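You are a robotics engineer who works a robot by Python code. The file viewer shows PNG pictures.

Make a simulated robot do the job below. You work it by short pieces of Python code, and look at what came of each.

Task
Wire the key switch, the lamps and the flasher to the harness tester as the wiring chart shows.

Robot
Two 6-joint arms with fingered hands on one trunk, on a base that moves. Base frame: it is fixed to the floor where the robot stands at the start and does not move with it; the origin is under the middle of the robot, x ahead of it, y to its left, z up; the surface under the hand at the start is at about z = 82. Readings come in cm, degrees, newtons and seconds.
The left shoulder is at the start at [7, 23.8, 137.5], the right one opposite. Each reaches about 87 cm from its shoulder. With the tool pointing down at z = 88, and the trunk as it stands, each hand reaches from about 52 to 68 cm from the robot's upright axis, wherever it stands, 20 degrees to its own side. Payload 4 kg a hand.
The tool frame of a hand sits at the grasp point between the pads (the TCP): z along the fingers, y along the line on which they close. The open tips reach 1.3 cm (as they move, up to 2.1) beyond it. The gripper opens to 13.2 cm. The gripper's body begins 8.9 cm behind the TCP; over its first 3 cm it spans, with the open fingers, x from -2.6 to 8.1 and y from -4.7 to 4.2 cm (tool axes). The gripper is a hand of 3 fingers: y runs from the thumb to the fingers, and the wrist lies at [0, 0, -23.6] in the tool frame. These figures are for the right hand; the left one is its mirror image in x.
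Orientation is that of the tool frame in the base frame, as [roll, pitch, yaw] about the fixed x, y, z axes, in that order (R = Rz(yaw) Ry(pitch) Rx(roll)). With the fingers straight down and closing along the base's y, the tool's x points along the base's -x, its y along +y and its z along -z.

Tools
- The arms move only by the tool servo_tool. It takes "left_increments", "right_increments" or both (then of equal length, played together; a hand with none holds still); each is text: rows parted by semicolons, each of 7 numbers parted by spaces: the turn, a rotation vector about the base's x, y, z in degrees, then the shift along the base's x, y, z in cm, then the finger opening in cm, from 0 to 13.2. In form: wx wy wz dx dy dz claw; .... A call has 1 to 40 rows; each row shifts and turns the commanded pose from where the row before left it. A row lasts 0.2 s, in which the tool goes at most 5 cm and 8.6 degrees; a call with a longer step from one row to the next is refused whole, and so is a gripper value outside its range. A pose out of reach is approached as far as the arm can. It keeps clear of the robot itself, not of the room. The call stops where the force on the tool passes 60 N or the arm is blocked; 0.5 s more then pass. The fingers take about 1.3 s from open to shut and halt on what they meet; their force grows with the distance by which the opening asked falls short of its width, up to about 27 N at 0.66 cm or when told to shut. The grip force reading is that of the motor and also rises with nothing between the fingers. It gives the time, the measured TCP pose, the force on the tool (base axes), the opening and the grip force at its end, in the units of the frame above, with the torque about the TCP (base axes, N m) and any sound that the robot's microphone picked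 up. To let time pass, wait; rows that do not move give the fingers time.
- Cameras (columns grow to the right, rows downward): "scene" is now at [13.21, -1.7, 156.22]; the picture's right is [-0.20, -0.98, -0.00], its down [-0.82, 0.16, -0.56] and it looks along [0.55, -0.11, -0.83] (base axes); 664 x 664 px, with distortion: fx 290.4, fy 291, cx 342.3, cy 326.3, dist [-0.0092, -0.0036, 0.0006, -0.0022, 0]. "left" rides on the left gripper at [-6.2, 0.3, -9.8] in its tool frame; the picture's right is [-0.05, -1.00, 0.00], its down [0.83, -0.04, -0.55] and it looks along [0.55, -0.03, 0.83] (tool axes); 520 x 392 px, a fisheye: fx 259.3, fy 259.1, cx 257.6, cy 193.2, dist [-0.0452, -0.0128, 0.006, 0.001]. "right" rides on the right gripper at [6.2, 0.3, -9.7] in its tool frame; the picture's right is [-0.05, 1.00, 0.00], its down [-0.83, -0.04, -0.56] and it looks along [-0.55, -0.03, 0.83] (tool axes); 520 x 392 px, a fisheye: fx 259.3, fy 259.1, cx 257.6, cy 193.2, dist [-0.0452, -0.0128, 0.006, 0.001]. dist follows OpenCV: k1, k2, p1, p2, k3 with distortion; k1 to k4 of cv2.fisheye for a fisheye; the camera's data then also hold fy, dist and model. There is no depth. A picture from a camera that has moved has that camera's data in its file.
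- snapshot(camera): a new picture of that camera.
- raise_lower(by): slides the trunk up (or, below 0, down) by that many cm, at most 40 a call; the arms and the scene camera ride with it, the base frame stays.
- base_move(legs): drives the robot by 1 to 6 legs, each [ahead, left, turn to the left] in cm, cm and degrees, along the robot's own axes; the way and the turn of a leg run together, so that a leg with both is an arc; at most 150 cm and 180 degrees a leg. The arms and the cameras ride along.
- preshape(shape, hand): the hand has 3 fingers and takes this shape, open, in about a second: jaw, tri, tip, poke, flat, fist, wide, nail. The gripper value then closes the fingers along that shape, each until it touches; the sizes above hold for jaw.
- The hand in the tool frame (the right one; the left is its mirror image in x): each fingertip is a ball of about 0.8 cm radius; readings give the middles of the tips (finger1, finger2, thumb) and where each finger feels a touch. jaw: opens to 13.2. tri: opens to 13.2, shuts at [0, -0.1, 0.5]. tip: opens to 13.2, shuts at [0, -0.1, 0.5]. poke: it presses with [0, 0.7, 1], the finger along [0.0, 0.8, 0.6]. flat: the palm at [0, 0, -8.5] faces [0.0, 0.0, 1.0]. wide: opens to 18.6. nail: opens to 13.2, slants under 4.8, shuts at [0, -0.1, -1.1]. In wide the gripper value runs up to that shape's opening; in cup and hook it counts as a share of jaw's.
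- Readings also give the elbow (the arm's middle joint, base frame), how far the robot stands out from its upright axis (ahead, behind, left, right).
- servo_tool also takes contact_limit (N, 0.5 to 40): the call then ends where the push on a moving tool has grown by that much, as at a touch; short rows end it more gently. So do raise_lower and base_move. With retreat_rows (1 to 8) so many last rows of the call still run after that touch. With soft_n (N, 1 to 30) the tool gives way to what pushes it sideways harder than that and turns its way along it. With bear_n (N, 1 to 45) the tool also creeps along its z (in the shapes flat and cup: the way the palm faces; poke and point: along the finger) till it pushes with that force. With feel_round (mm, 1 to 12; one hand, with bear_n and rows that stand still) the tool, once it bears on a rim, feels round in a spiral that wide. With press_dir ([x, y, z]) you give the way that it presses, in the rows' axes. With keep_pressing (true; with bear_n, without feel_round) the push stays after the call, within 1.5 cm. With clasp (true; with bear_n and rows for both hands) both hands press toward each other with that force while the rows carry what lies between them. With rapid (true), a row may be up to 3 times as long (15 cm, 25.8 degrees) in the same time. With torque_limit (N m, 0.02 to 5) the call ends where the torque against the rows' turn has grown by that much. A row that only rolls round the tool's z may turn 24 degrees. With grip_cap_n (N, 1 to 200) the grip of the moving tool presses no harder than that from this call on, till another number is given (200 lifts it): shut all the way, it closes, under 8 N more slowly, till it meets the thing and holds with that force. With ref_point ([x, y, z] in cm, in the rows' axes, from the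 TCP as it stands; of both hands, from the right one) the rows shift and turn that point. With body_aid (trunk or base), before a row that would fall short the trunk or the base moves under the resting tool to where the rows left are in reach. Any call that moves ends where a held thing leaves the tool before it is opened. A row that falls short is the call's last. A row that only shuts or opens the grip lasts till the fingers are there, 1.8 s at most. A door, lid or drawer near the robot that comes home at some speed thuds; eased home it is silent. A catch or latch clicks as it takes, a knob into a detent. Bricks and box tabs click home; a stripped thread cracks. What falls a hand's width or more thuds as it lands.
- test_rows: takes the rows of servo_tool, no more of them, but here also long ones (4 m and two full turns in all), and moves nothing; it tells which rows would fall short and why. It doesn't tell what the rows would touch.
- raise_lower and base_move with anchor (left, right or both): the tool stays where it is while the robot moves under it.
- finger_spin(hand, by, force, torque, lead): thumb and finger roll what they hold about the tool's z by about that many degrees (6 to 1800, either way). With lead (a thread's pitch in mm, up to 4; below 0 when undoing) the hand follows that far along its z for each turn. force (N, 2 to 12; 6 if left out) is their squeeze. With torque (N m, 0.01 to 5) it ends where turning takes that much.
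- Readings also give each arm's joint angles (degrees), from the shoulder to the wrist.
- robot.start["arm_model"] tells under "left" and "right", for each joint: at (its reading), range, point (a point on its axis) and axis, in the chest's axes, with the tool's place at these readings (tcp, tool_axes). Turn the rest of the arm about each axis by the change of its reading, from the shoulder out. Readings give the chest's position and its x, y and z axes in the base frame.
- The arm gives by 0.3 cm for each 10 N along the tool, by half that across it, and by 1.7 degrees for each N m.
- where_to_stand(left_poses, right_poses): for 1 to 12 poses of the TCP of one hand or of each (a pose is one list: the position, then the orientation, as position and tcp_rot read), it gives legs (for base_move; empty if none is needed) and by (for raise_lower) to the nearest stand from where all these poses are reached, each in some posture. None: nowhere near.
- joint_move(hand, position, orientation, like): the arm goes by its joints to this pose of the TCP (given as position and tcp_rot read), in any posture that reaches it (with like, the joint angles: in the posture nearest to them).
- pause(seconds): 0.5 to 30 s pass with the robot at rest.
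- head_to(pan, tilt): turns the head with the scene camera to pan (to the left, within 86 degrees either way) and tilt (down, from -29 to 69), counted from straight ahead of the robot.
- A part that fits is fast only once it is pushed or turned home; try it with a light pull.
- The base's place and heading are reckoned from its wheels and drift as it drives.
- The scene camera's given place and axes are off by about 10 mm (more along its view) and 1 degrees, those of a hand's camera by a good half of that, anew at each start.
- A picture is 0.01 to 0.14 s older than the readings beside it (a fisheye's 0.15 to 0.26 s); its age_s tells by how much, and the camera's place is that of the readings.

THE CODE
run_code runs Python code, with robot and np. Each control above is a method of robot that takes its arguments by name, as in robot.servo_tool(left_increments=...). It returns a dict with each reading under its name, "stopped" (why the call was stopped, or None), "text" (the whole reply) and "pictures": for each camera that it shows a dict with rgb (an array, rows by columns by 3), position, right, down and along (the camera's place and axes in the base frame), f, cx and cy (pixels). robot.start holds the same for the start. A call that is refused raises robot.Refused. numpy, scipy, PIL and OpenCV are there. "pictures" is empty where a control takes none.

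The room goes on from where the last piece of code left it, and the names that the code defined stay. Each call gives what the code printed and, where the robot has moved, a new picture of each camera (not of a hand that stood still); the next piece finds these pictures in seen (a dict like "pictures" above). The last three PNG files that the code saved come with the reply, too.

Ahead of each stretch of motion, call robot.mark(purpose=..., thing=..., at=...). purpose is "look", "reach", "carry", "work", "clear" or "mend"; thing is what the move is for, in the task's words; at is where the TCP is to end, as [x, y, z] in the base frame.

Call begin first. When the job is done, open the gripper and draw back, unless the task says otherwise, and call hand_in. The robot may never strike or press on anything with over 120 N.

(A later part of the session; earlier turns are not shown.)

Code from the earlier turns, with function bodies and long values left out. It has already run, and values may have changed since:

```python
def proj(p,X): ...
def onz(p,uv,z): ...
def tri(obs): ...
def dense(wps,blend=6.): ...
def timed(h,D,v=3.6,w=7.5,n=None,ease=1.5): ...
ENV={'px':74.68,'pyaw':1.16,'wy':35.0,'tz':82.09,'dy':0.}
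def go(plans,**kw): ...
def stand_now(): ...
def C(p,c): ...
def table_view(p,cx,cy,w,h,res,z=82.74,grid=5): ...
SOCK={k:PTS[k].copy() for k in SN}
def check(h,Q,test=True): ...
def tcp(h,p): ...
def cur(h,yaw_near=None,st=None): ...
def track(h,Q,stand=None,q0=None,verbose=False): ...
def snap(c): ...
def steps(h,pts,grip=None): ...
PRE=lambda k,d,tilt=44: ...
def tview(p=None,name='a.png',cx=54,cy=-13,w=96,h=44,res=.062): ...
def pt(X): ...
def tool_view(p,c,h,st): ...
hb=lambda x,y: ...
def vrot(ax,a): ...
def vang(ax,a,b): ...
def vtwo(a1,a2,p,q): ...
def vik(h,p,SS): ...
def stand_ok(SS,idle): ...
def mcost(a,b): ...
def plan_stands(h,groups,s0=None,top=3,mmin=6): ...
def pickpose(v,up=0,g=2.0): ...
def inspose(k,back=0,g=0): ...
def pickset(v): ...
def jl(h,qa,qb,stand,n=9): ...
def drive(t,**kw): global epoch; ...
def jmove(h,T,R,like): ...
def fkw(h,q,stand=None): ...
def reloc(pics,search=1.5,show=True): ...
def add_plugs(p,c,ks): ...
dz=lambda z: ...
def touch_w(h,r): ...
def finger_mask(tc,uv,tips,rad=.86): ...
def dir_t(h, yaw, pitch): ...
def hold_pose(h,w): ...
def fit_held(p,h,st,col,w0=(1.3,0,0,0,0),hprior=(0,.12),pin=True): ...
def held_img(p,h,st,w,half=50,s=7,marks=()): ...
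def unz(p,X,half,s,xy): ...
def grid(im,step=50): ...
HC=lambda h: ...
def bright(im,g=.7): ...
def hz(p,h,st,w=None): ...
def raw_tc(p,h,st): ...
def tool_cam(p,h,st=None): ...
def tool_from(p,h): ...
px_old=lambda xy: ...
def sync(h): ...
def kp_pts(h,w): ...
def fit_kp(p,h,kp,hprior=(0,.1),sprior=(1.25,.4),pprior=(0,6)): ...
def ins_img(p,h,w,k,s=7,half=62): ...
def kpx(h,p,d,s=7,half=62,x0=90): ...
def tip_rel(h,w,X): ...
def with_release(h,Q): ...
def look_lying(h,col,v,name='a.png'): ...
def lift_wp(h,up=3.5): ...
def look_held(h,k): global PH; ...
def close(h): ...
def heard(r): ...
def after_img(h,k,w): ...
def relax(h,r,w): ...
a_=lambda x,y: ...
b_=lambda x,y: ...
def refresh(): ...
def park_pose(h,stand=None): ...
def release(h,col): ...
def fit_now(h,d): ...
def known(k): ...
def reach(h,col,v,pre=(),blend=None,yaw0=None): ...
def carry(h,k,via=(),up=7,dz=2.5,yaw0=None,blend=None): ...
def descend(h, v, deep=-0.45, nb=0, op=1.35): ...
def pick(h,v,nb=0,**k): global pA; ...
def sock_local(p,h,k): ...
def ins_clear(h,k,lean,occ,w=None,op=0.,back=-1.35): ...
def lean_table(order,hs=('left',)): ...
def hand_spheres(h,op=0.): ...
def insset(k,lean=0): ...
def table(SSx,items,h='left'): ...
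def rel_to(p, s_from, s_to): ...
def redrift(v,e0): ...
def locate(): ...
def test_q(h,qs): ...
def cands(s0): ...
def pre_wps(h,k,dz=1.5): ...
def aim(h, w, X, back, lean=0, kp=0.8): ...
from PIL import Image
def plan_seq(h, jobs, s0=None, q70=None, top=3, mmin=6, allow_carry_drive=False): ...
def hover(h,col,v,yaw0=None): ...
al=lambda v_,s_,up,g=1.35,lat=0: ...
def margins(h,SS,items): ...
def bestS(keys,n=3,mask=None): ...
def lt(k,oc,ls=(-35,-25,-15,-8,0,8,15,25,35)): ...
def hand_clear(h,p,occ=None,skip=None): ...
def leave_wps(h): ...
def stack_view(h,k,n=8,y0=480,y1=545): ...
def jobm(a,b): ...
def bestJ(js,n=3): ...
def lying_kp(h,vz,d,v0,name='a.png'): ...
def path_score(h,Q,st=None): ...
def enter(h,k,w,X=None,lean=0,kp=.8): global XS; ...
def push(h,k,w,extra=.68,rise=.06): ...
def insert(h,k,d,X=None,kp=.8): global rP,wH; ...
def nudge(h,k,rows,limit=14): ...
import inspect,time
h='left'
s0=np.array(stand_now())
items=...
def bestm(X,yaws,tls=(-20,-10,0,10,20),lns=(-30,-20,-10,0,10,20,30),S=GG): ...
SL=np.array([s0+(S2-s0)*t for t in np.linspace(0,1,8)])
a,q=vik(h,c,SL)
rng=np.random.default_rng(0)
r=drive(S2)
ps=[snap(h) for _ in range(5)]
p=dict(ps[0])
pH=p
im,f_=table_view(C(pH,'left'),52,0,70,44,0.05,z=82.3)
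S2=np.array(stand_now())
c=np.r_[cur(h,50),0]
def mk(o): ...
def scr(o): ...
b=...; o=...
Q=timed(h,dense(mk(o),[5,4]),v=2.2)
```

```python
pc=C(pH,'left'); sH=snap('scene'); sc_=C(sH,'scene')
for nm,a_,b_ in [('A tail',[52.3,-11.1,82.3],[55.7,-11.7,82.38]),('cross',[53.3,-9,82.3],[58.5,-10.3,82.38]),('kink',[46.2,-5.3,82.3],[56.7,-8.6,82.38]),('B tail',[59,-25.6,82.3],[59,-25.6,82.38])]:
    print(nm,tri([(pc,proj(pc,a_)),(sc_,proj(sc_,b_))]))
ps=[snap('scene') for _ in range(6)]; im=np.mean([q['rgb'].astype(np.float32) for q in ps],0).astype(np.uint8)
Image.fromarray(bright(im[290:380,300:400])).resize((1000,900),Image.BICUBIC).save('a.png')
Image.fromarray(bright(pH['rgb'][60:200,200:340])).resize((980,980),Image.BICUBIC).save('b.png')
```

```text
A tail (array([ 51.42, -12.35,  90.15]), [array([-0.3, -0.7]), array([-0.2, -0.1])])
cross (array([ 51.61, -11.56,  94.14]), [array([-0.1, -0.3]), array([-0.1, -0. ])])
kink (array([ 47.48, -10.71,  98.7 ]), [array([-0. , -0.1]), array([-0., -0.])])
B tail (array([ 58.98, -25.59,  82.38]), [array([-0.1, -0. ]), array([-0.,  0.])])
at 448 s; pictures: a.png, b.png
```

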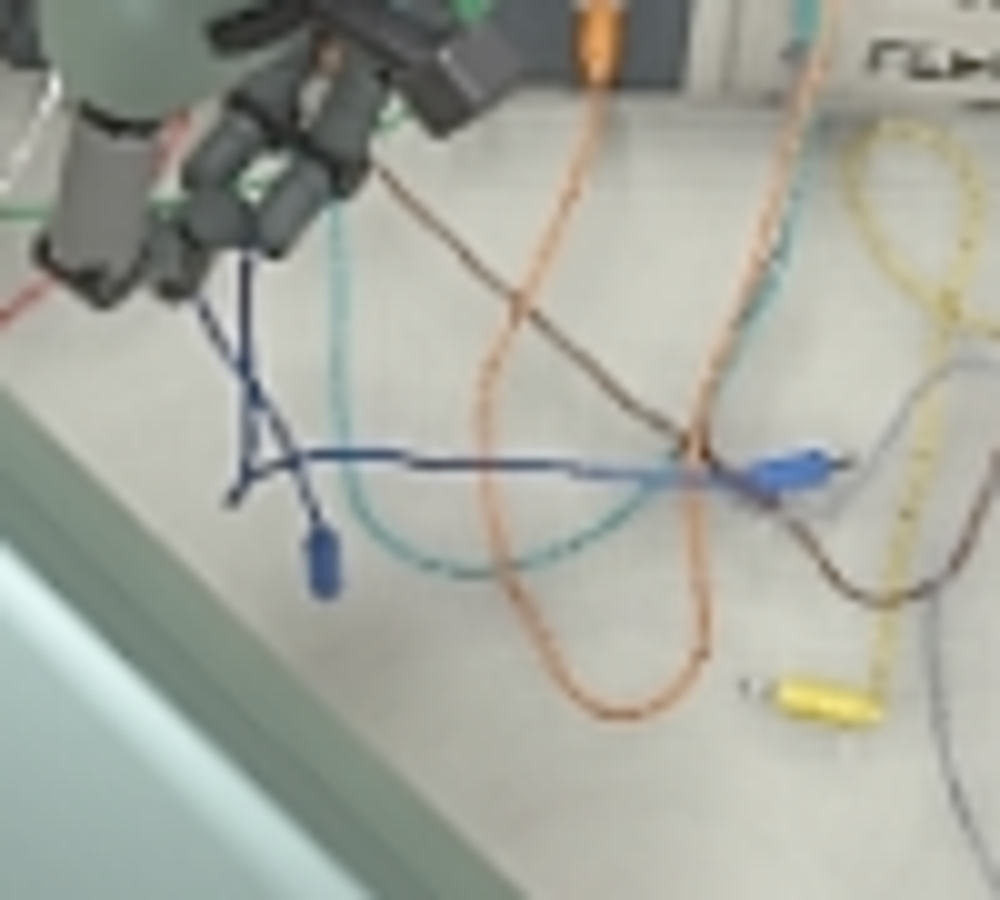

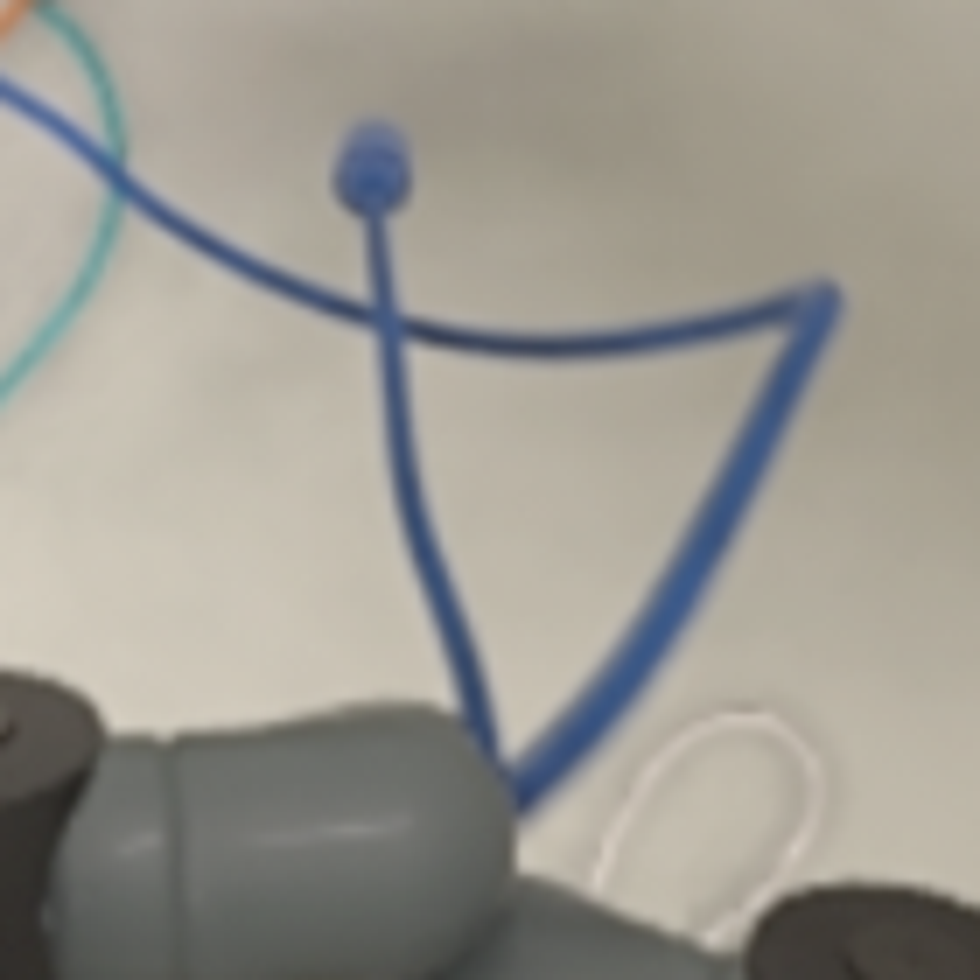

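```python
robot.mark(purpose='mend',thing='blue lead',at=tcp(h,Q[-1]).tolist())
r=go({h:Q}); print(r[h+'_force'],r[h+'_fingertips'],heard(r))
def avg(c,n=5):
    ps=[snap(c) for _ in range(n)]; p=dict(ps[-1]); p['rgb']=np.mean([q['rgb'].astype(np.float32) for q in ps],0).astype(np.uint8); return p
snap(h); pH=snap(h); sH=snap('scene')
Image.fromarray(bright(pH['rgb'])).resize((1040,784),Image.BICUBIC).save('a.png')
Image.fromarray(bright(sH['rgb'][270:420,280:430])).resize((1050,1050),Image.BICUBIC).save('b.png')
```

```text
t 451.4 stopped None stand [ -2.2  -17.11 -41.58 147.82]
  left [ 44.63 -21.23 120.99  -0.18 -13.25 -16.47] F [-0.1, 0.9, 0.0] T [-0.01, -0.01, -0.01] gap 0.0 gf 6.0 q [4.0, 60.9, 0.0, 128.8, 85.5, -97.4, -10.5]
[-0.1, 0.9, 0.0] [[-1.22, 0.33, -1.11], [1.25, 0.41, -1.08], [-0.08, -0.59, -1.18]] []
at 452 s; pictures: scene, left, a.png, b.png
```

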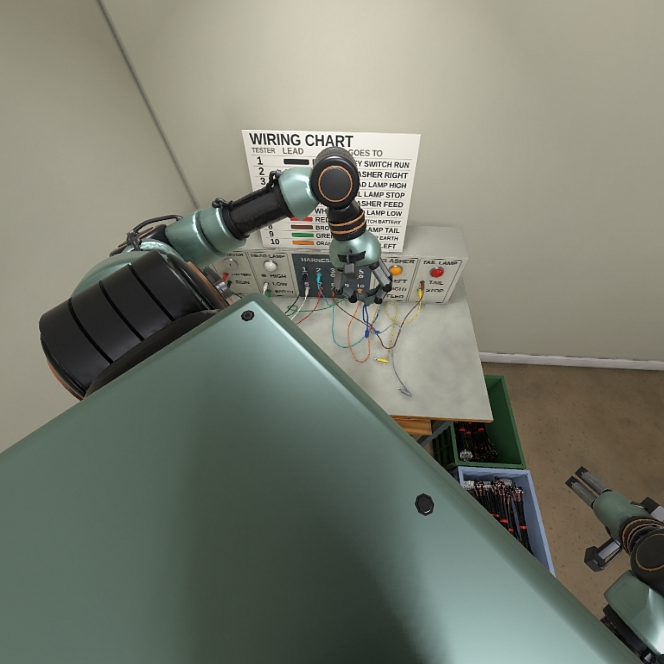

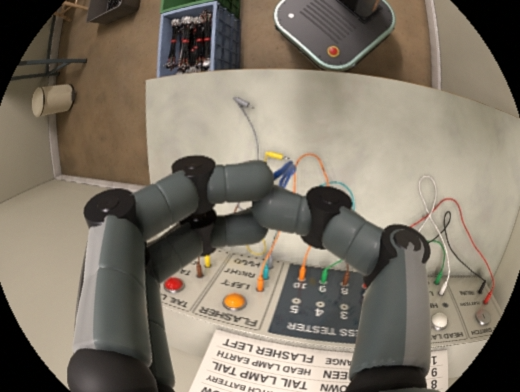

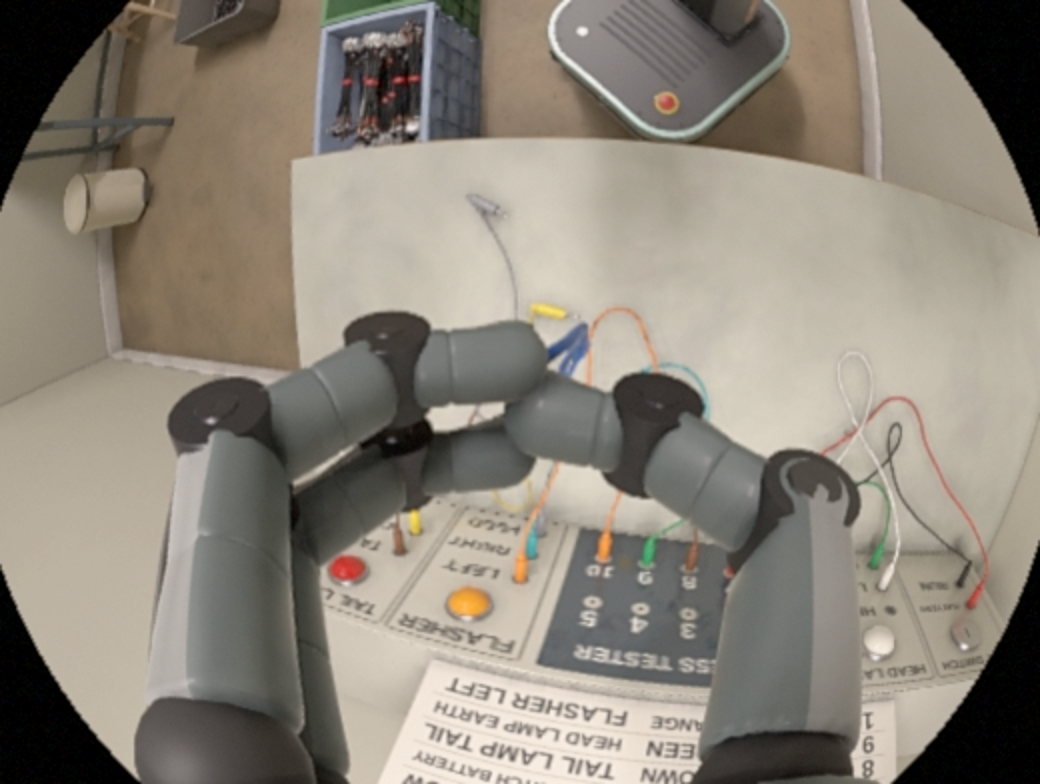

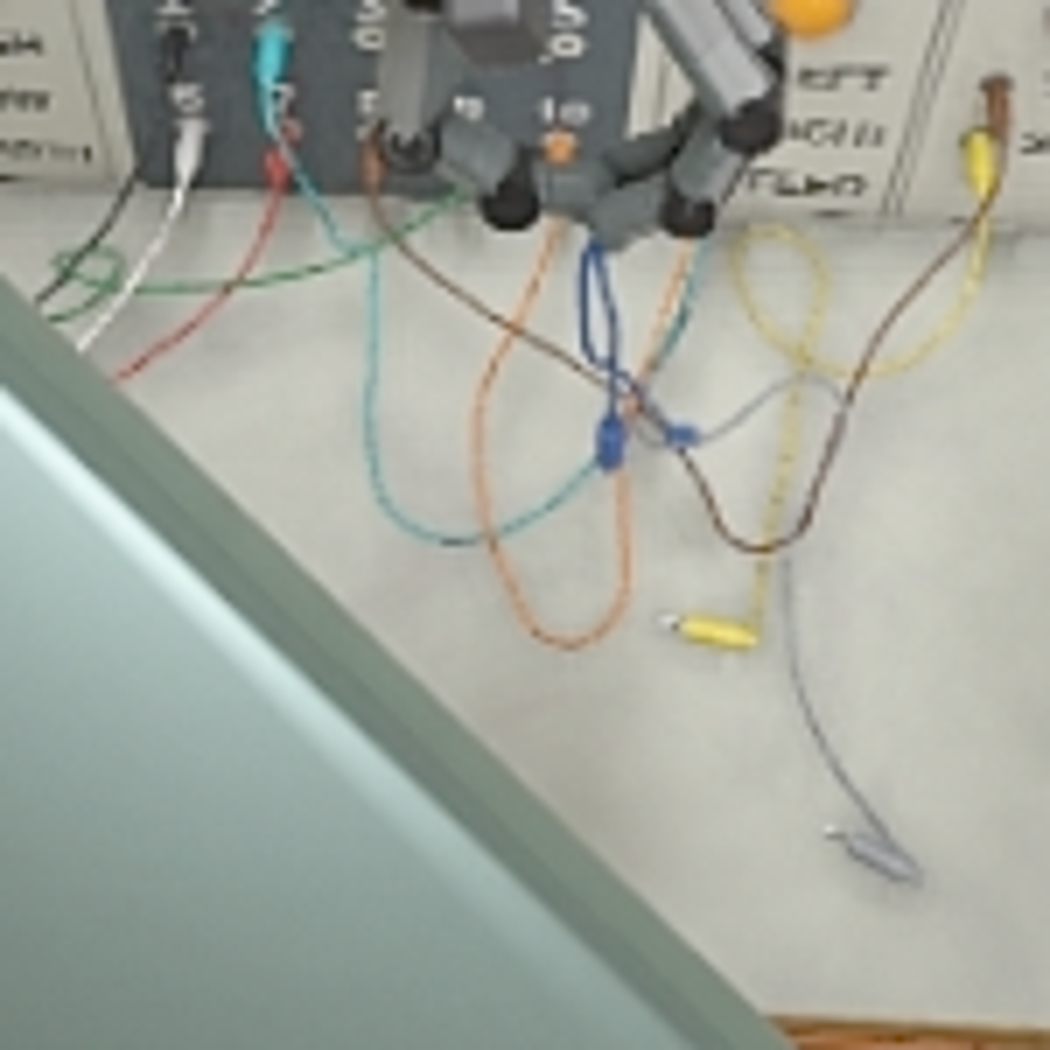

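```python
pH=avg(h,6); sH=avg('scene',8); rH=avg('right',6)
Image.fromarray(bright(sH['rgb'][295:350,345:400])).resize((990,990),Image.BICUBIC).save('a.png')
Image.fromarray(bright(pH['rgb'][140:220,230:320])).resize((990,880),Image.BICUBIC).save('b.png')
Image.fromarray(bright(rH['rgb'])).resize((1040,784),Image.BICUBIC).save('c.png')
sc_=C(sH,'scene'); pc=C(pH,'left'); print(sc_['position'],pc['position'])
for nm,uv in [('A tail',(610,415)),('A front',(608,468)),('B near',(672,432)),('B far',(695,437)),('bend',(590,350))]:
    uv=np.array([280,270])+(np.array(uv)+.5)/7-.5
    print(nm,[np.round(onz(sc_,uv,z),1).tolist() for z in ((102,104,106,108,110) if nm[0]!='B' else (82.5,84,86,88))])
print(robot.pause(seconds=.5)['left_mean force'] if False else '')
```

```text
[  9.27 -19.52 166.37] [ 40.87 -18.78 130.69]
A tail [[49.8, -22.3, 102.0], [48.5, -22.2, 104.0], [47.2, -22.1, 106.0], [46.0, -22.0, 108.0], [44.7, -21.9, 110.0]]
A front [[47.5, -22.3, 102.0], [46.3, -22.2, 104.0], [45.1, -22.1, 106.0], [43.9, -22.0, 108.0], [42.7, -21.9, 110.0]]
B near [[61.3, -26.1, 82.5], [60.4, -26.0, 84.0], [59.1, -25.8, 86.0], [57.9, -25.7, 88.0]]
B far [[61.1, -27.2, 82.5], [60.2, -27.1, 84.0], [59.0, -26.9, 86.0], [57.7, -26.7, 88.0]]
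bend [[52.6, -21.4, 102.0], [51.2, -21.3, 104.0], [49.9, -21.3, 106.0], [48.6, -21.2, 108.0], [47.2, -21.1, 110.0]]
at 453 s; pictures: a.png, b.png, c.png
```

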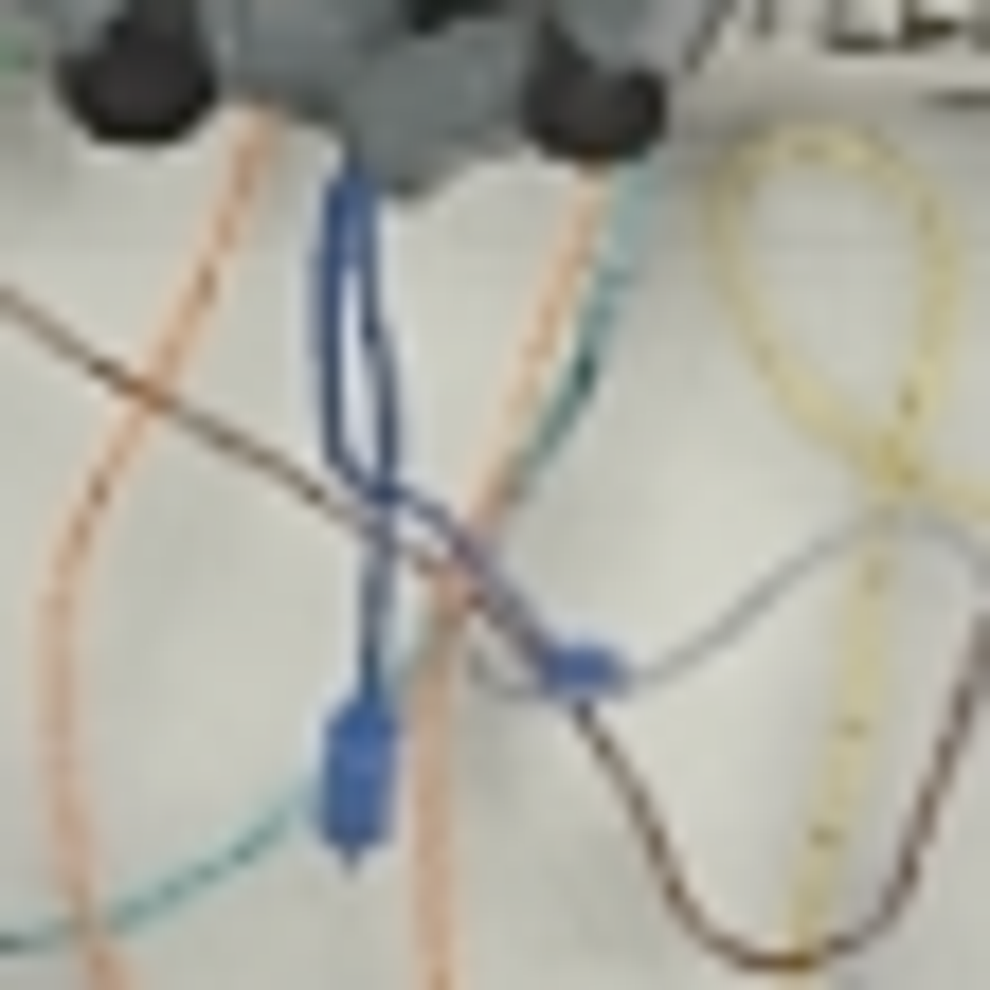

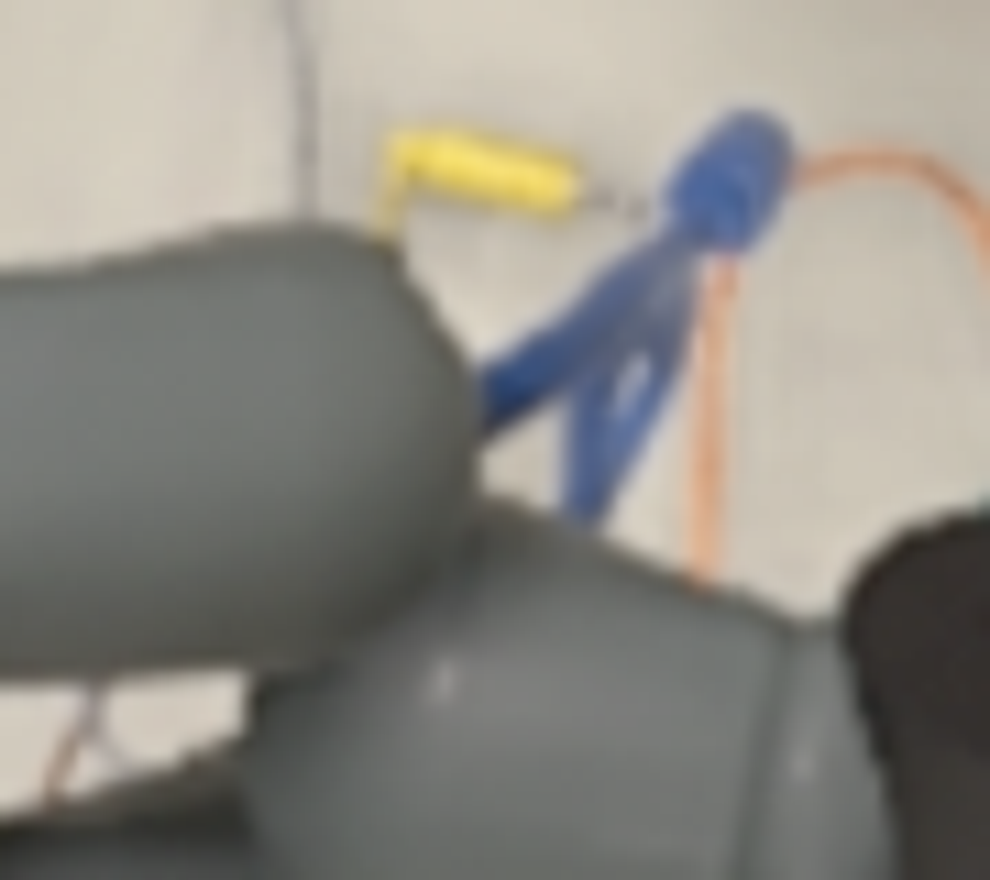

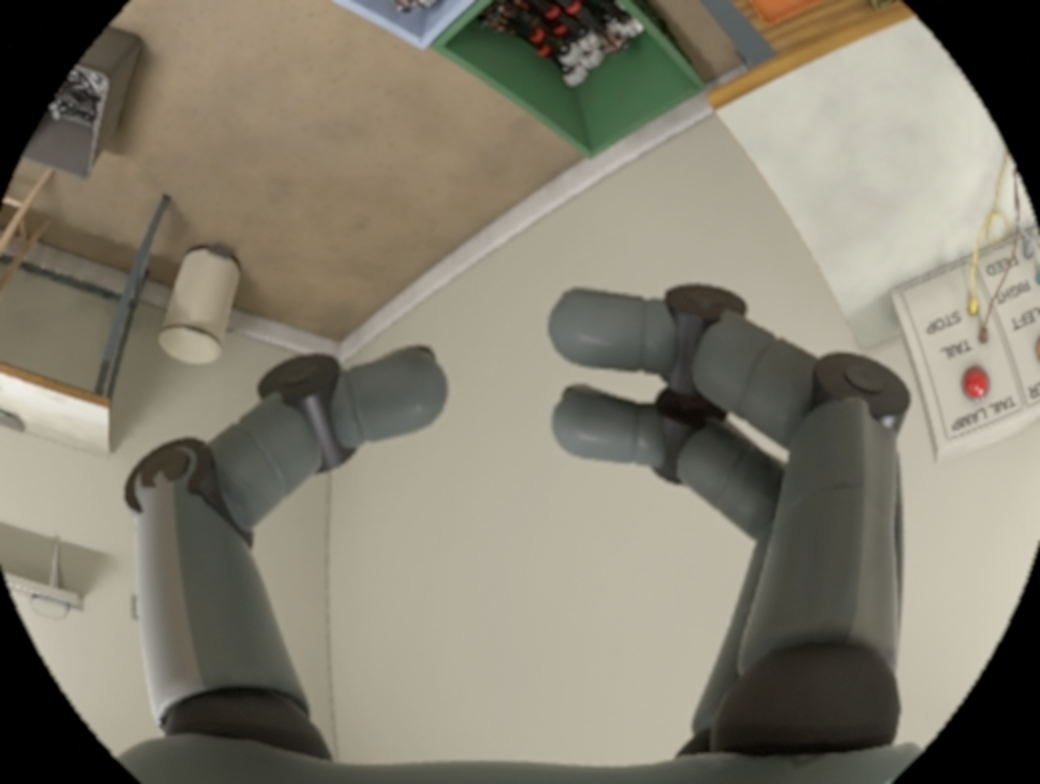

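```python
S2=np.array(stand_now()); c=np.r_[cur(h,0),0]; print(c)
def opt(mk,o,blend,cap=14,it=400,lim=None,pen=lambda o:0):
    def scr(o):
        D=dense(mk(o),blend)[4::4]; m=min(vik(h,p,S2[None])[0][0] for p in D)
        W=np.array(mk(o))[:,3:6]; return min(m,cap)-.04*np.abs(np.diff(W,axis=0)).sum()-pen(o),m
    b=scr(o)
    for i in range(it):
        o_=o+rng.normal(size=len(o))*4*(rng.random(len(o))<.4)
        if lim is not None: o_=np.clip(o_,-np.array(lim),np.array(lim))
        s_=scr(o_)
        if s_[0]>b[0]: o,b=o_,s_
    print(np.round(o),b); return o
mk=lambda o:[c,np.r_[49.5,-23.5,127.5,o[0:3],0],np.r_[44,-24,127,o[3:6],0]]
o=opt(mk,np.array([0,-15,-20,0,-15,-20.]),[2.5],lim=[25,30,45]*2)
Q=timed(h,dense(mk(o),[2.5]),v=1.6); print(track(h,Q,verbose=True)); print(check(h,Q))
```

```text
[ 44.63 -21.23 120.99  -0.18 -13.25 -16.47   0.  ]
[  1. -16. -24.   2. -16. -24.] (np.float64(13.47701549073612), np.float64(14.209405173857405))
0 [ 44.6 -21.2 121.   -0.2 -13.3 -16.5   0. ] [   5   57    0  128   83 -101  -11] 14 17.1 elbow/wall
1 [ 44.9 -21.4 121.4  -0.1 -13.4 -16.9   0. ] [   6   57    0  127   84 -101  -11] 14 17.2 elbow/wall
2 [ 45.7 -21.7 122.5   0.2 -13.8 -18.2   0. ] [   8   58    0  126   86 -100  -11] 15 17.4 elbow/wall
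3 [ 46.6 -22.1 123.6   0.5 -14.3 -19.5   0. ] [  10   58    0  124   88 -100  -12] 15 17.7 elbow/wall
4 [ 47.4 -22.5 124.7   0.8 -14.7 -20.8   0. ] [  12   58    0  123   90 -101  -13] 14 18.2 elbow/wall
5 [ 48.2 -22.9 125.8   1.  -15.1 -22.1   0. ] [  15   58    0  121   91 -101  -13] 14 17.9 wrist/chart
6 [ 48.6 -23.4 127.    1.4 -15.7 -23.6   0. ] [  17   58    0  120   92 -102  -13] 13 17.8 wrist/chart
7 [ 47.3 -23.7 127.3   1.6 -16.1 -24.1   0. ] [  16   59    0  122   93 -100  -11] 15 18.8 elbow/wall
8 [ 45.9 -23.8 127.2   1.7 -16.2 -24.1   0. ] [ 15  59   0 125  94 -99  -9] 16 18.3 elbow/wall
9 [ 44.5 -24.  127.    1.8 -16.4 -24.    0. ] [ 13  60   0 127  94 -97  -7] 17 17.9 elbow/wall
10 [ 44.  -24.  127.    1.8 -16.4 -24.    0. ] [ 13  60   0 128  94 -97  -6] 16 17.8 elbow/wall
{'margin': 13.3, 'clear': (17.2, 'elbow/wall'), 'jump': 3, 'q': [13, 60, 0, 128, 94, -97, -6], 'n': 10}
left {'margin': 13.3, 'clear': (17.2, 'elbow/wall'), 'jump': 3, 'q': [13, 60, 0, 128, 94, -97, -6], 'n': 10}
True
at 453 s; pictures: scene
```

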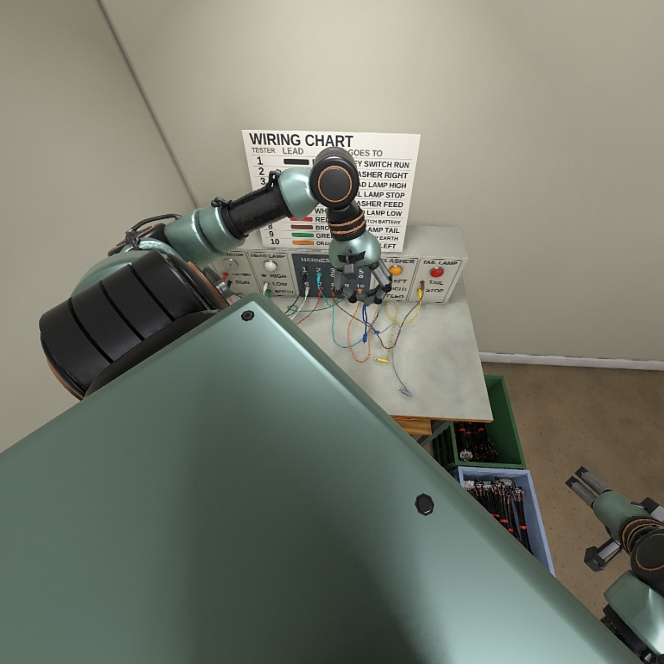

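```python
robot.mark(purpose='mend',thing='blue lead',at=tcp(h,Q[-1]).tolist())
r=go({h:Q}); print(r[h+'_force'],r[h+'_fingertips'],heard(r))
time.sleep(1.5); pH=snap(h); sH=snap('scene')
Image.fromarray(bright(pH['rgb'][100:260,180:360])).resize((1080,960),Image.BICUBIC).save('a.png')
Image.fromarray(bright(sH['rgb'][260:410,290:440])).resize((1050,1050),Image.BICUBIC).save('b.png')
```

```text
t 455.5 stopped None stand [ -2.19 -17.13 -41.58 147.82]
  left [ 43.8  -23.88 127.01   1.83 -16.54 -23.79] F [0.4, 0.5, 0.7] T [-0.01, -0.03, 0.0] gap 0.0 gf 6.2 q [11.5, 64.0, 0.0, 129.3, 96.2, -93.6, -6.2]
[0.4, 0.5, 0.7] [[-1.22, 0.33, -1.11], [1.25, 0.41, -1.08], [-0.08, -0.59, -1.18]] []
at 457 s; pictures: scene, left, a.png, b.png
```

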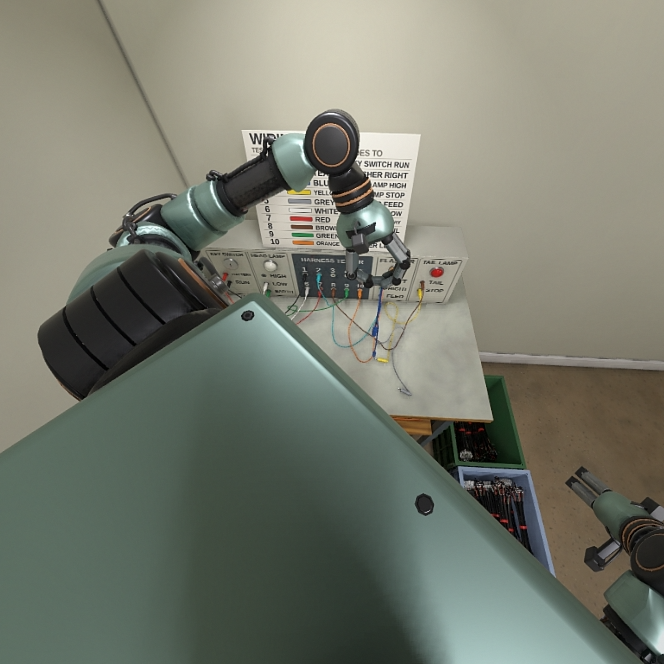

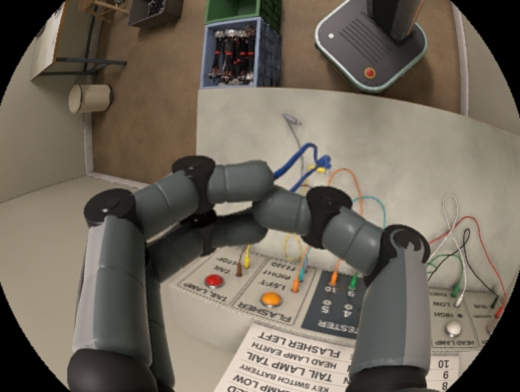

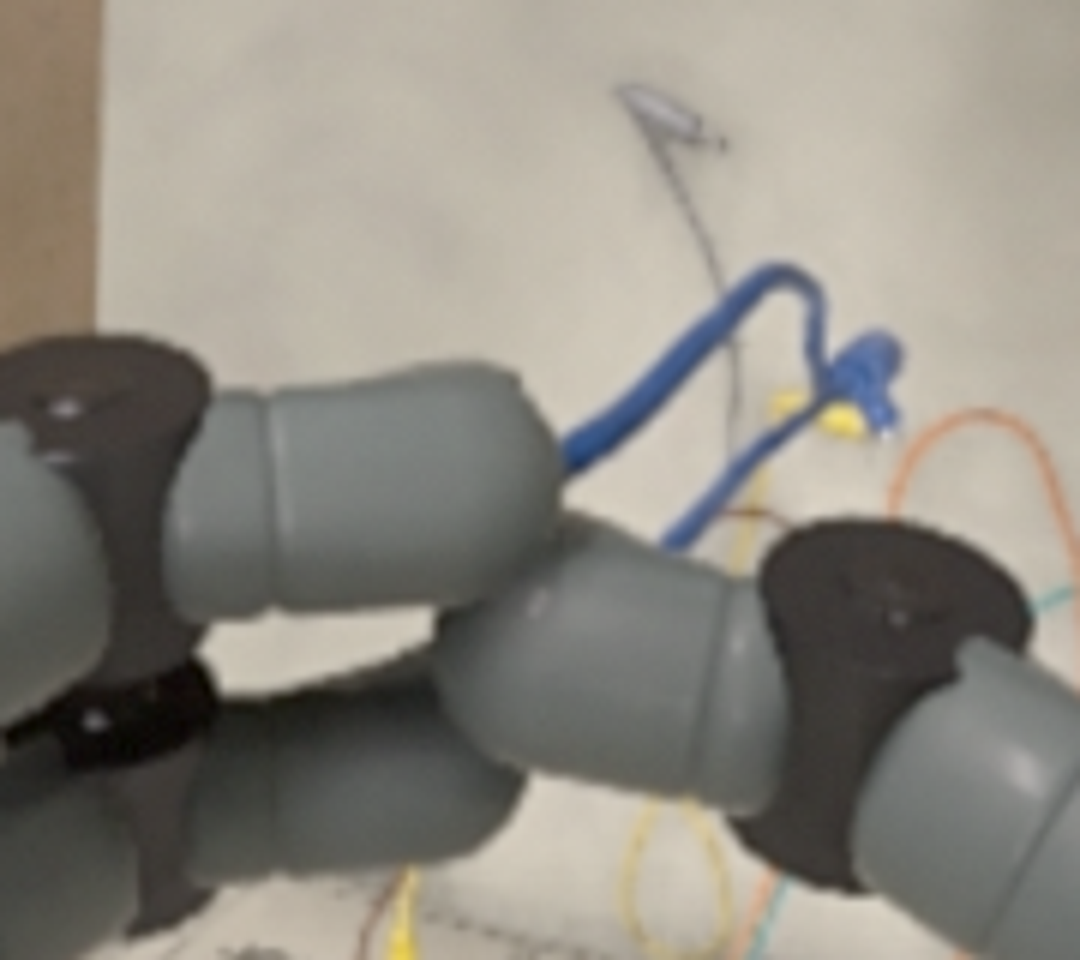

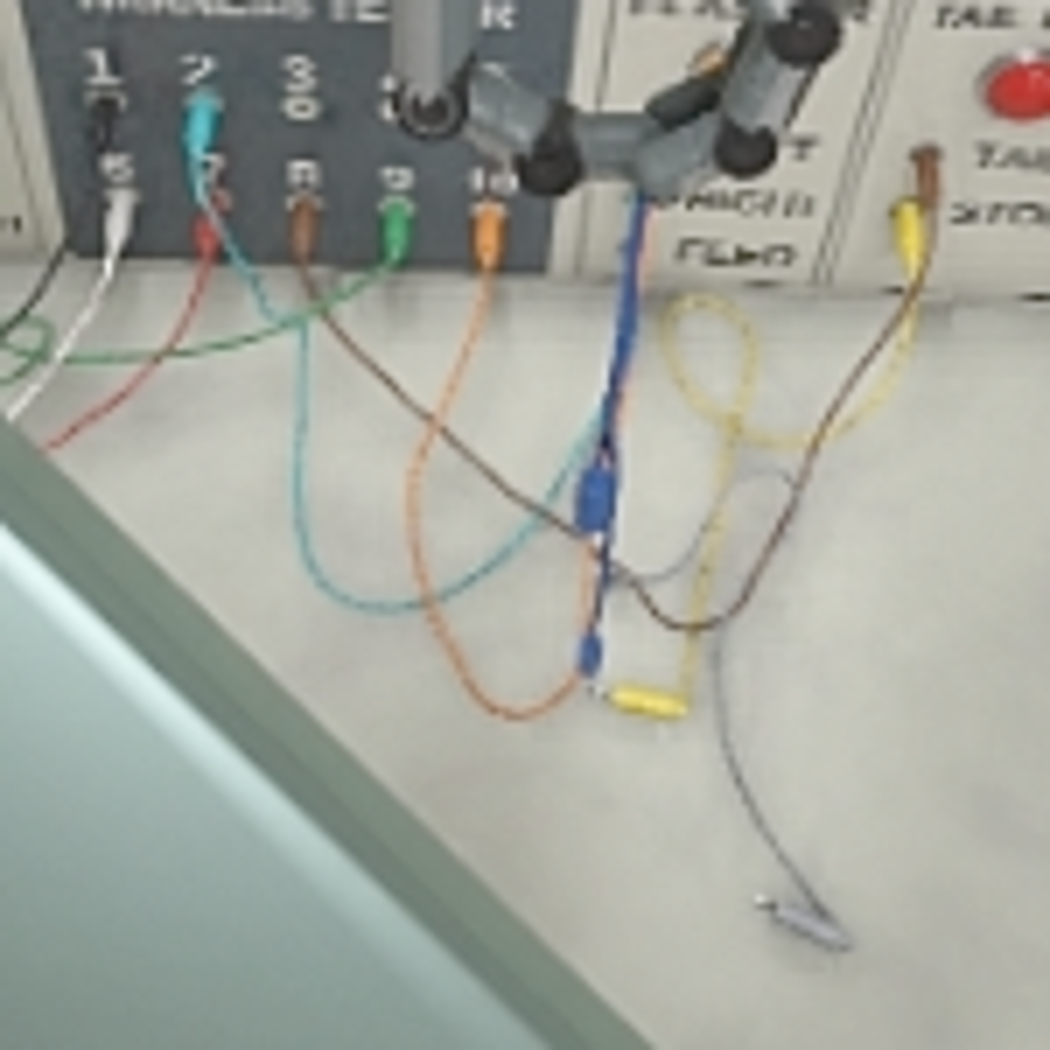

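```python
pc=C(pH,'left'); sc_=C(sH,'scene')
hp=lambda uv:np.array([180,100])+(np.array(uv)+.5)/6-.5; sp_=lambda uv:np.array([290,260])+(np.array(uv)+.5)/7-.5
for nm,a_,b_ in [('A tail',(835,388),(599,462)),('A front',(878,350),(594,528)),('B front',(884,425),(590,672)),('B tail',(870,392),(592,636))]:
    print(nm,tri([(pc,hp(a_)),(sc_,sp_(b_))]))
ims=[];ih=[]
for i in range(4):
    time.sleep(.3); s=snap('scene'); ims.append(np.array(Image.fromarray(bright(s['rgb'][280:375,360:392])).resize((288,855),Image.BICUBIC)))
    q=snap(h); ih.append(np.array(Image.fromarray(bright(q['rgb'][130:200,275:345])).resize((350,350),Image.BICUBIC)))
Image.fromarray(np.hstack(ims)).save('a.png'); Image.fromarray(np.hstack(ih)).save('b.png')
```

```text
A tail (array([ 45.05, -23.94, 111.21]), [array([ 2.2, -0. ]), array([ 1. , -0.1])])
A front (array([ 44.91, -23.96, 107.24]), [array([0.4, 0. ]), array([ 0.2, -0. ])])
B front (array([ 50.5 , -25.82,  85.75]), [array([1.3, 0.1]), array([ 0.9, -0.1])])
B tail (array([ 48.06, -25.35,  93.75]), [array([2.2, 0. ]), array([ 1.3, -0.1])])
at 460 s; pictures: a.png, b.png
```

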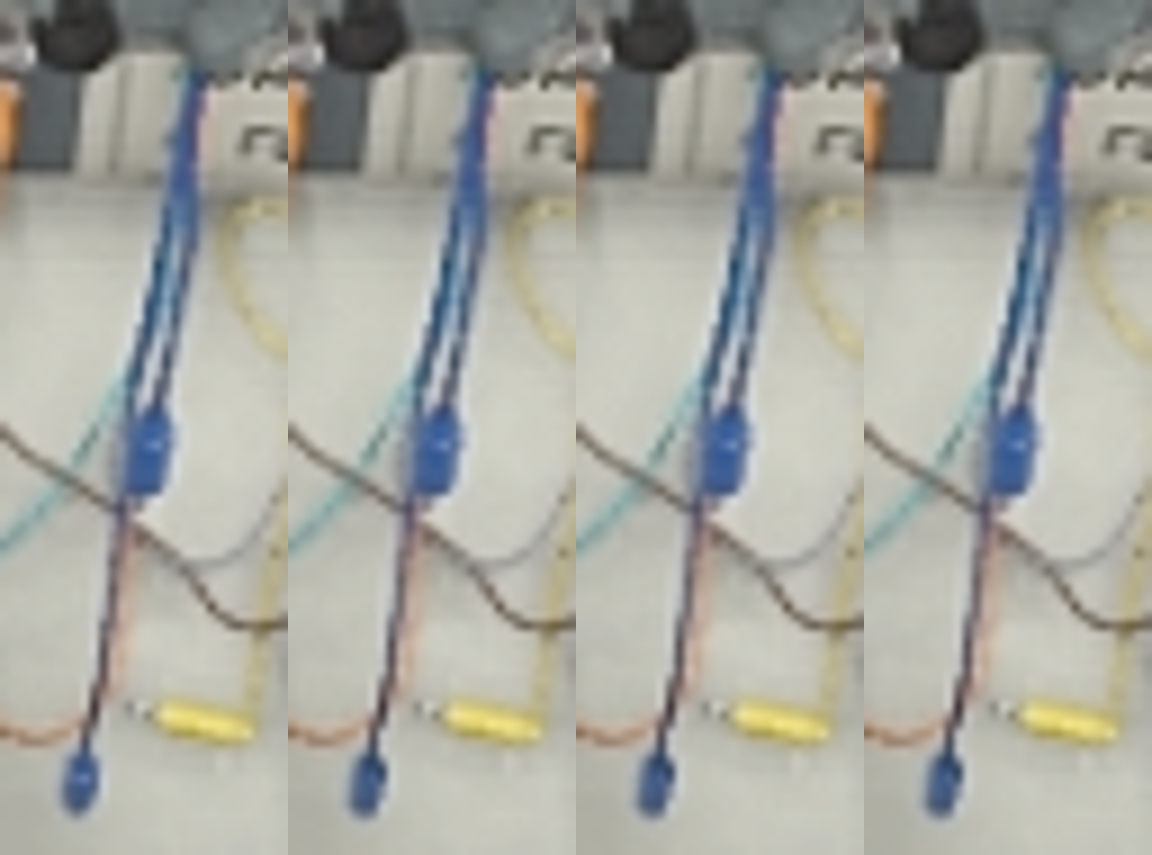

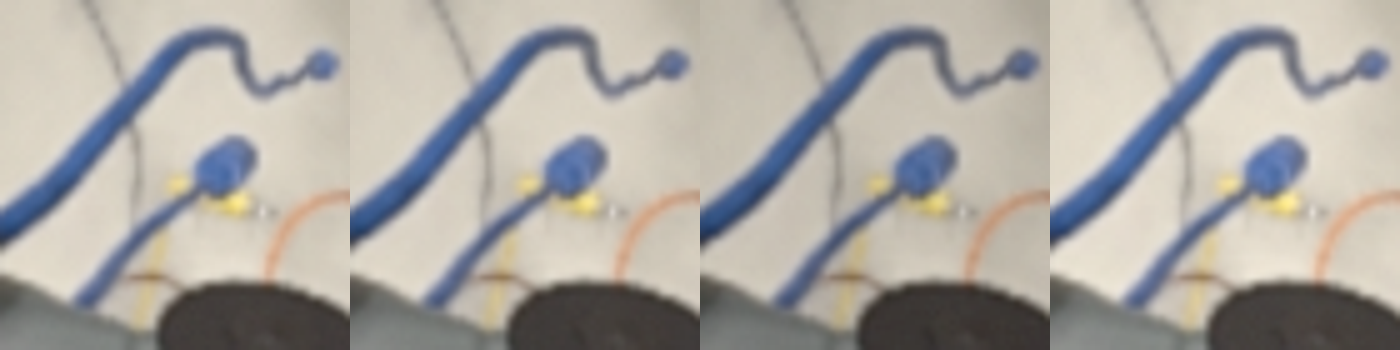

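```python
pc=C(q,'left'); sc_=C(s,'scene')
hp=lambda uv:np.array([275,130])+(np.array(uv)+.5)/5-.5; sp_=lambda uv:np.array([360,280])+(np.array(uv)+.5)/9-.5
for nm,a_,b_ in [('A mid',(226,166),(150,452)),('B mid',(322,64),(80,783))]:
    print(nm,tri([(pc,hp(a_)),(sc_,sp_(b_))]))
print([np.round(onz(sc_,sp_((80,783)),z),1).tolist() for z in (84,86,88,90,92)],[np.round(onz(pc,hp((322,64)),z),1).tolist() for z in (84,86,88,90,92)])
```

```text
A mid (array([ 45.27, -24.27, 109.07]), [array([1., 0.]), array([ 0.5, -0.1])])
B mid (array([ 44.14, -23.87,  91.12]), [array([0.8, 0.1]), array([ 0.5, -0. ])])
[[47.4, -24.1, 84.0], [46.5, -24.0, 86.0], [45.6, -23.9, 88.0], [44.6, -23.8, 90.0], [43.7, -23.7, 92.0]] [[44.7, -24.6, 84.0], [44.6, -24.4, 86.0], [44.4, -24.3, 88.0], [44.2, -24.1, 90.0], [44.1, -23.9, 92.0]]
at 460 s; pictures: none, as the robot has not moved
```

```python
c=np.r_[cur(h,0),0]; S2=np.array(stand_now())
mk=lambda o:[c,np.r_[43.5,-23.5,121,o[0:3],0],np.r_[44,-14,113,o[3:6],0],np.r_[46,-3,103.3,o[6:9],0],np.r_[41.5,7.5,95,o[9:12],0],np.r_[38.5,15,84.5,o[12:15],0]]
bl=[2,4,2.5,4]
o=opt(mk,np.array([0,-16,-22,-3,-16,-15,-8,-12,-5,-12,-8,0,-15,-4,0.]),bl,lim=[30,30,45]*4+[30,12,15],it=500)
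Q=timed(h,dense(mk(o),bl),v=1.9); print(track(h,Q,verbose=True)); print(check(h,Q))
```

```text
[ -3. -14. -20.  -3. -13. -16.  -6. -11. -11.  -7. -13.  -9.  -8. -12.  -7.] (np.float64(-100.36116829759942), np.float64(-99.0))
0 [ 43.8 -23.9 127.    1.8 -16.5 -23.8   0. ] [ 13  61   0 129  94 -96  -6] 15 17.5 elbow/wall
1 [ 43.8 -23.8 126.4   1.3 -16.2 -23.4   0. ] [ 12  60   0 129  93 -97  -6] 15 17.8 elbow/wall
2 [ 43.7 -23.7 124.6  -0.3 -15.3 -22.2   0. ] [  11   56    0  129   89 -100   -9] 15 18.5 elbow/wall
3 [ 43.6 -23.6 122.7  -1.9 -14.4 -21.1   0. ] [   9   52    0  128   84 -103  -11] 12 19.3 elbow/wall
4 [ 43.5 -23.1 121.   -3.  -13.7 -20.    0. ] [   7   52    0  128   82 -103  -13] 12 18.9 elbow/wall
5 [ 43.6 -21.8 119.6  -3.3 -13.5 -19.3   0. ] [  2  57   0 129  83 -97 -15] 15 16.5 elbow/wall
6 [ 43.7 -20.4 118.4  -3.3 -13.4 -18.8   0. ] [ -4  65   0 129  86 -88 -17] 15 13.9 elbow/wall
7 [ 43.7 -19.  117.2  -3.2 -13.3 -18.2   0. ] [-11  76   0 129  90 -76 -19] 15 11.9 elbow/wall
8 no ik [ 43.81 -17.62 116.04  -3.17 -13.2  -17.68   0.  ]
9 no ik [ 43.89 -16.21 114.86  -3.14 -13.1  -17.13   0.  ]
10 no ik [ 44.01 -14.8  113.66  -3.21 -12.99 -16.55   0.  ]
11 no ik [ 44.17 -13.41 112.46  -3.36 -12.84 -15.95   0.  ]
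12 no ik [ 44.37 -12.03 111.26  -3.62 -12.67 -15.32   0.  ]
13 no ik [ 44.61 -10.65 110.05  -3.97 -12.47 -14.67   0.  ]
14 no ik [ 44.86  -9.28 108.84  -4.35 -12.26 -14.01   0.  ]
15 no ik [ 45.11  -7.91 107.63  -4.73 -12.05 -13.36   0.  ]
16 no ik [ 45.36  -6.54 106.42  -5.1  -11.84 -12.7    0.  ]
17 no ik [ 45.61  -5.17 105.21  -5.48 -11.63 -12.04   0.  ]
18 no ik [ 45.77  -3.78 104.    -5.83 -11.46 -11.42   0.  ]
19 no ik [ 45.61  -2.38 102.82  -6.12 -11.43 -10.94   0.  ]
20 no ik [ 45.14  -0.99 101.71  -6.34 -11.53 -10.6    0.  ]
21 no ik [ 44.55   0.39 100.62  -6.52 -11.69 -10.33   0.  ]
22 no ik [ 43.96   1.76  99.54  -6.7  -11.85 -10.06   0.  ]
23 no ik [ 43.37   3.13  98.45  -6.88 -12.01  -9.78   0.  ]
24 no ik [ 42.78   4.5   97.37  -7.06 -12.16  -9.51   0.  ]
25 no ik [ 42.21   5.84  96.24  -7.24 -12.3   -9.24   0.  ]
26 no ik [ 41.68   7.11  95.01  -7.4  -12.38  -8.99   0.  ]
27 no ik [ 41.18   8.31  93.7   -7.55 -12.4   -8.76   0.  ]
28 no ik [ 40.73   9.42  92.3   -7.68 -12.38  -8.55   0.  ]
29 [ 40.3  10.5  90.8  -7.8 -12.3  -8.3   0. ] [-63  75   0  96  90 -35 -67] 3 6.9 elbow/wall
30 [ 39.9  11.5  89.4  -7.9 -12.2  -8.1   0. ] [-58  68   0  93  86 -40 -70] 8 6.0 elbow/wall
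31 [ 39.5  12.6  87.9  -8.  -12.2  -7.9   0. ] [-55  63   0  89  83 -43 -74] 11 5.8 elbow/wall
32 [ 39.1  13.6  86.5  -8.2 -12.1  -7.8   0. ] [-52  59   0  86  81 -45 -77] 14 5.9 elbow/wall
33 [ 38.6  14.7  85.   -8.3 -12.   -7.6   0. ] [-50  55   0  82  80 -46 -81] 16 5.1 thumb/table
34 [ 38.5  15.   84.5  -8.3 -12.   -7.5   0. ] [-49  54   0  81  79 -46 -82] 17 4.6 thumb/table
{'margin': -999.0, 'clear': (4.6, 'thumb/table'), 'jump': 52, 'q': [-49, 54, 0, 81, 79, -46, -82], 'n': 34}
left {'margin': -999.0, 'clear': (4.6, 'thumb/table'), 'jump': 52, 'q': [-49, 54, 0, 81, 79, -46, -82], 'n': 34}
left hand would fall short: row 8, 9, 10, 11, 12, 13, 14, 15, 16, 17, 18, 19, 20, 21, 22, 23, 24, 25, 26, 27, 28, 30 (row 8: the arm can't take that pose from this posture; short by 1.6 cm and 0.0 degrees; another posture of the arm reaches the last pose; with body_aid the robot looks for a place from which the rows are in reach)
left fingertips at the last pose, as now bent (base frame): [[37.5, 14.9, 85.4], [39.8, 14.4, 84.9], [38.8, 15.6, 85.2]]
False
at 460 s; pictures: scene
```

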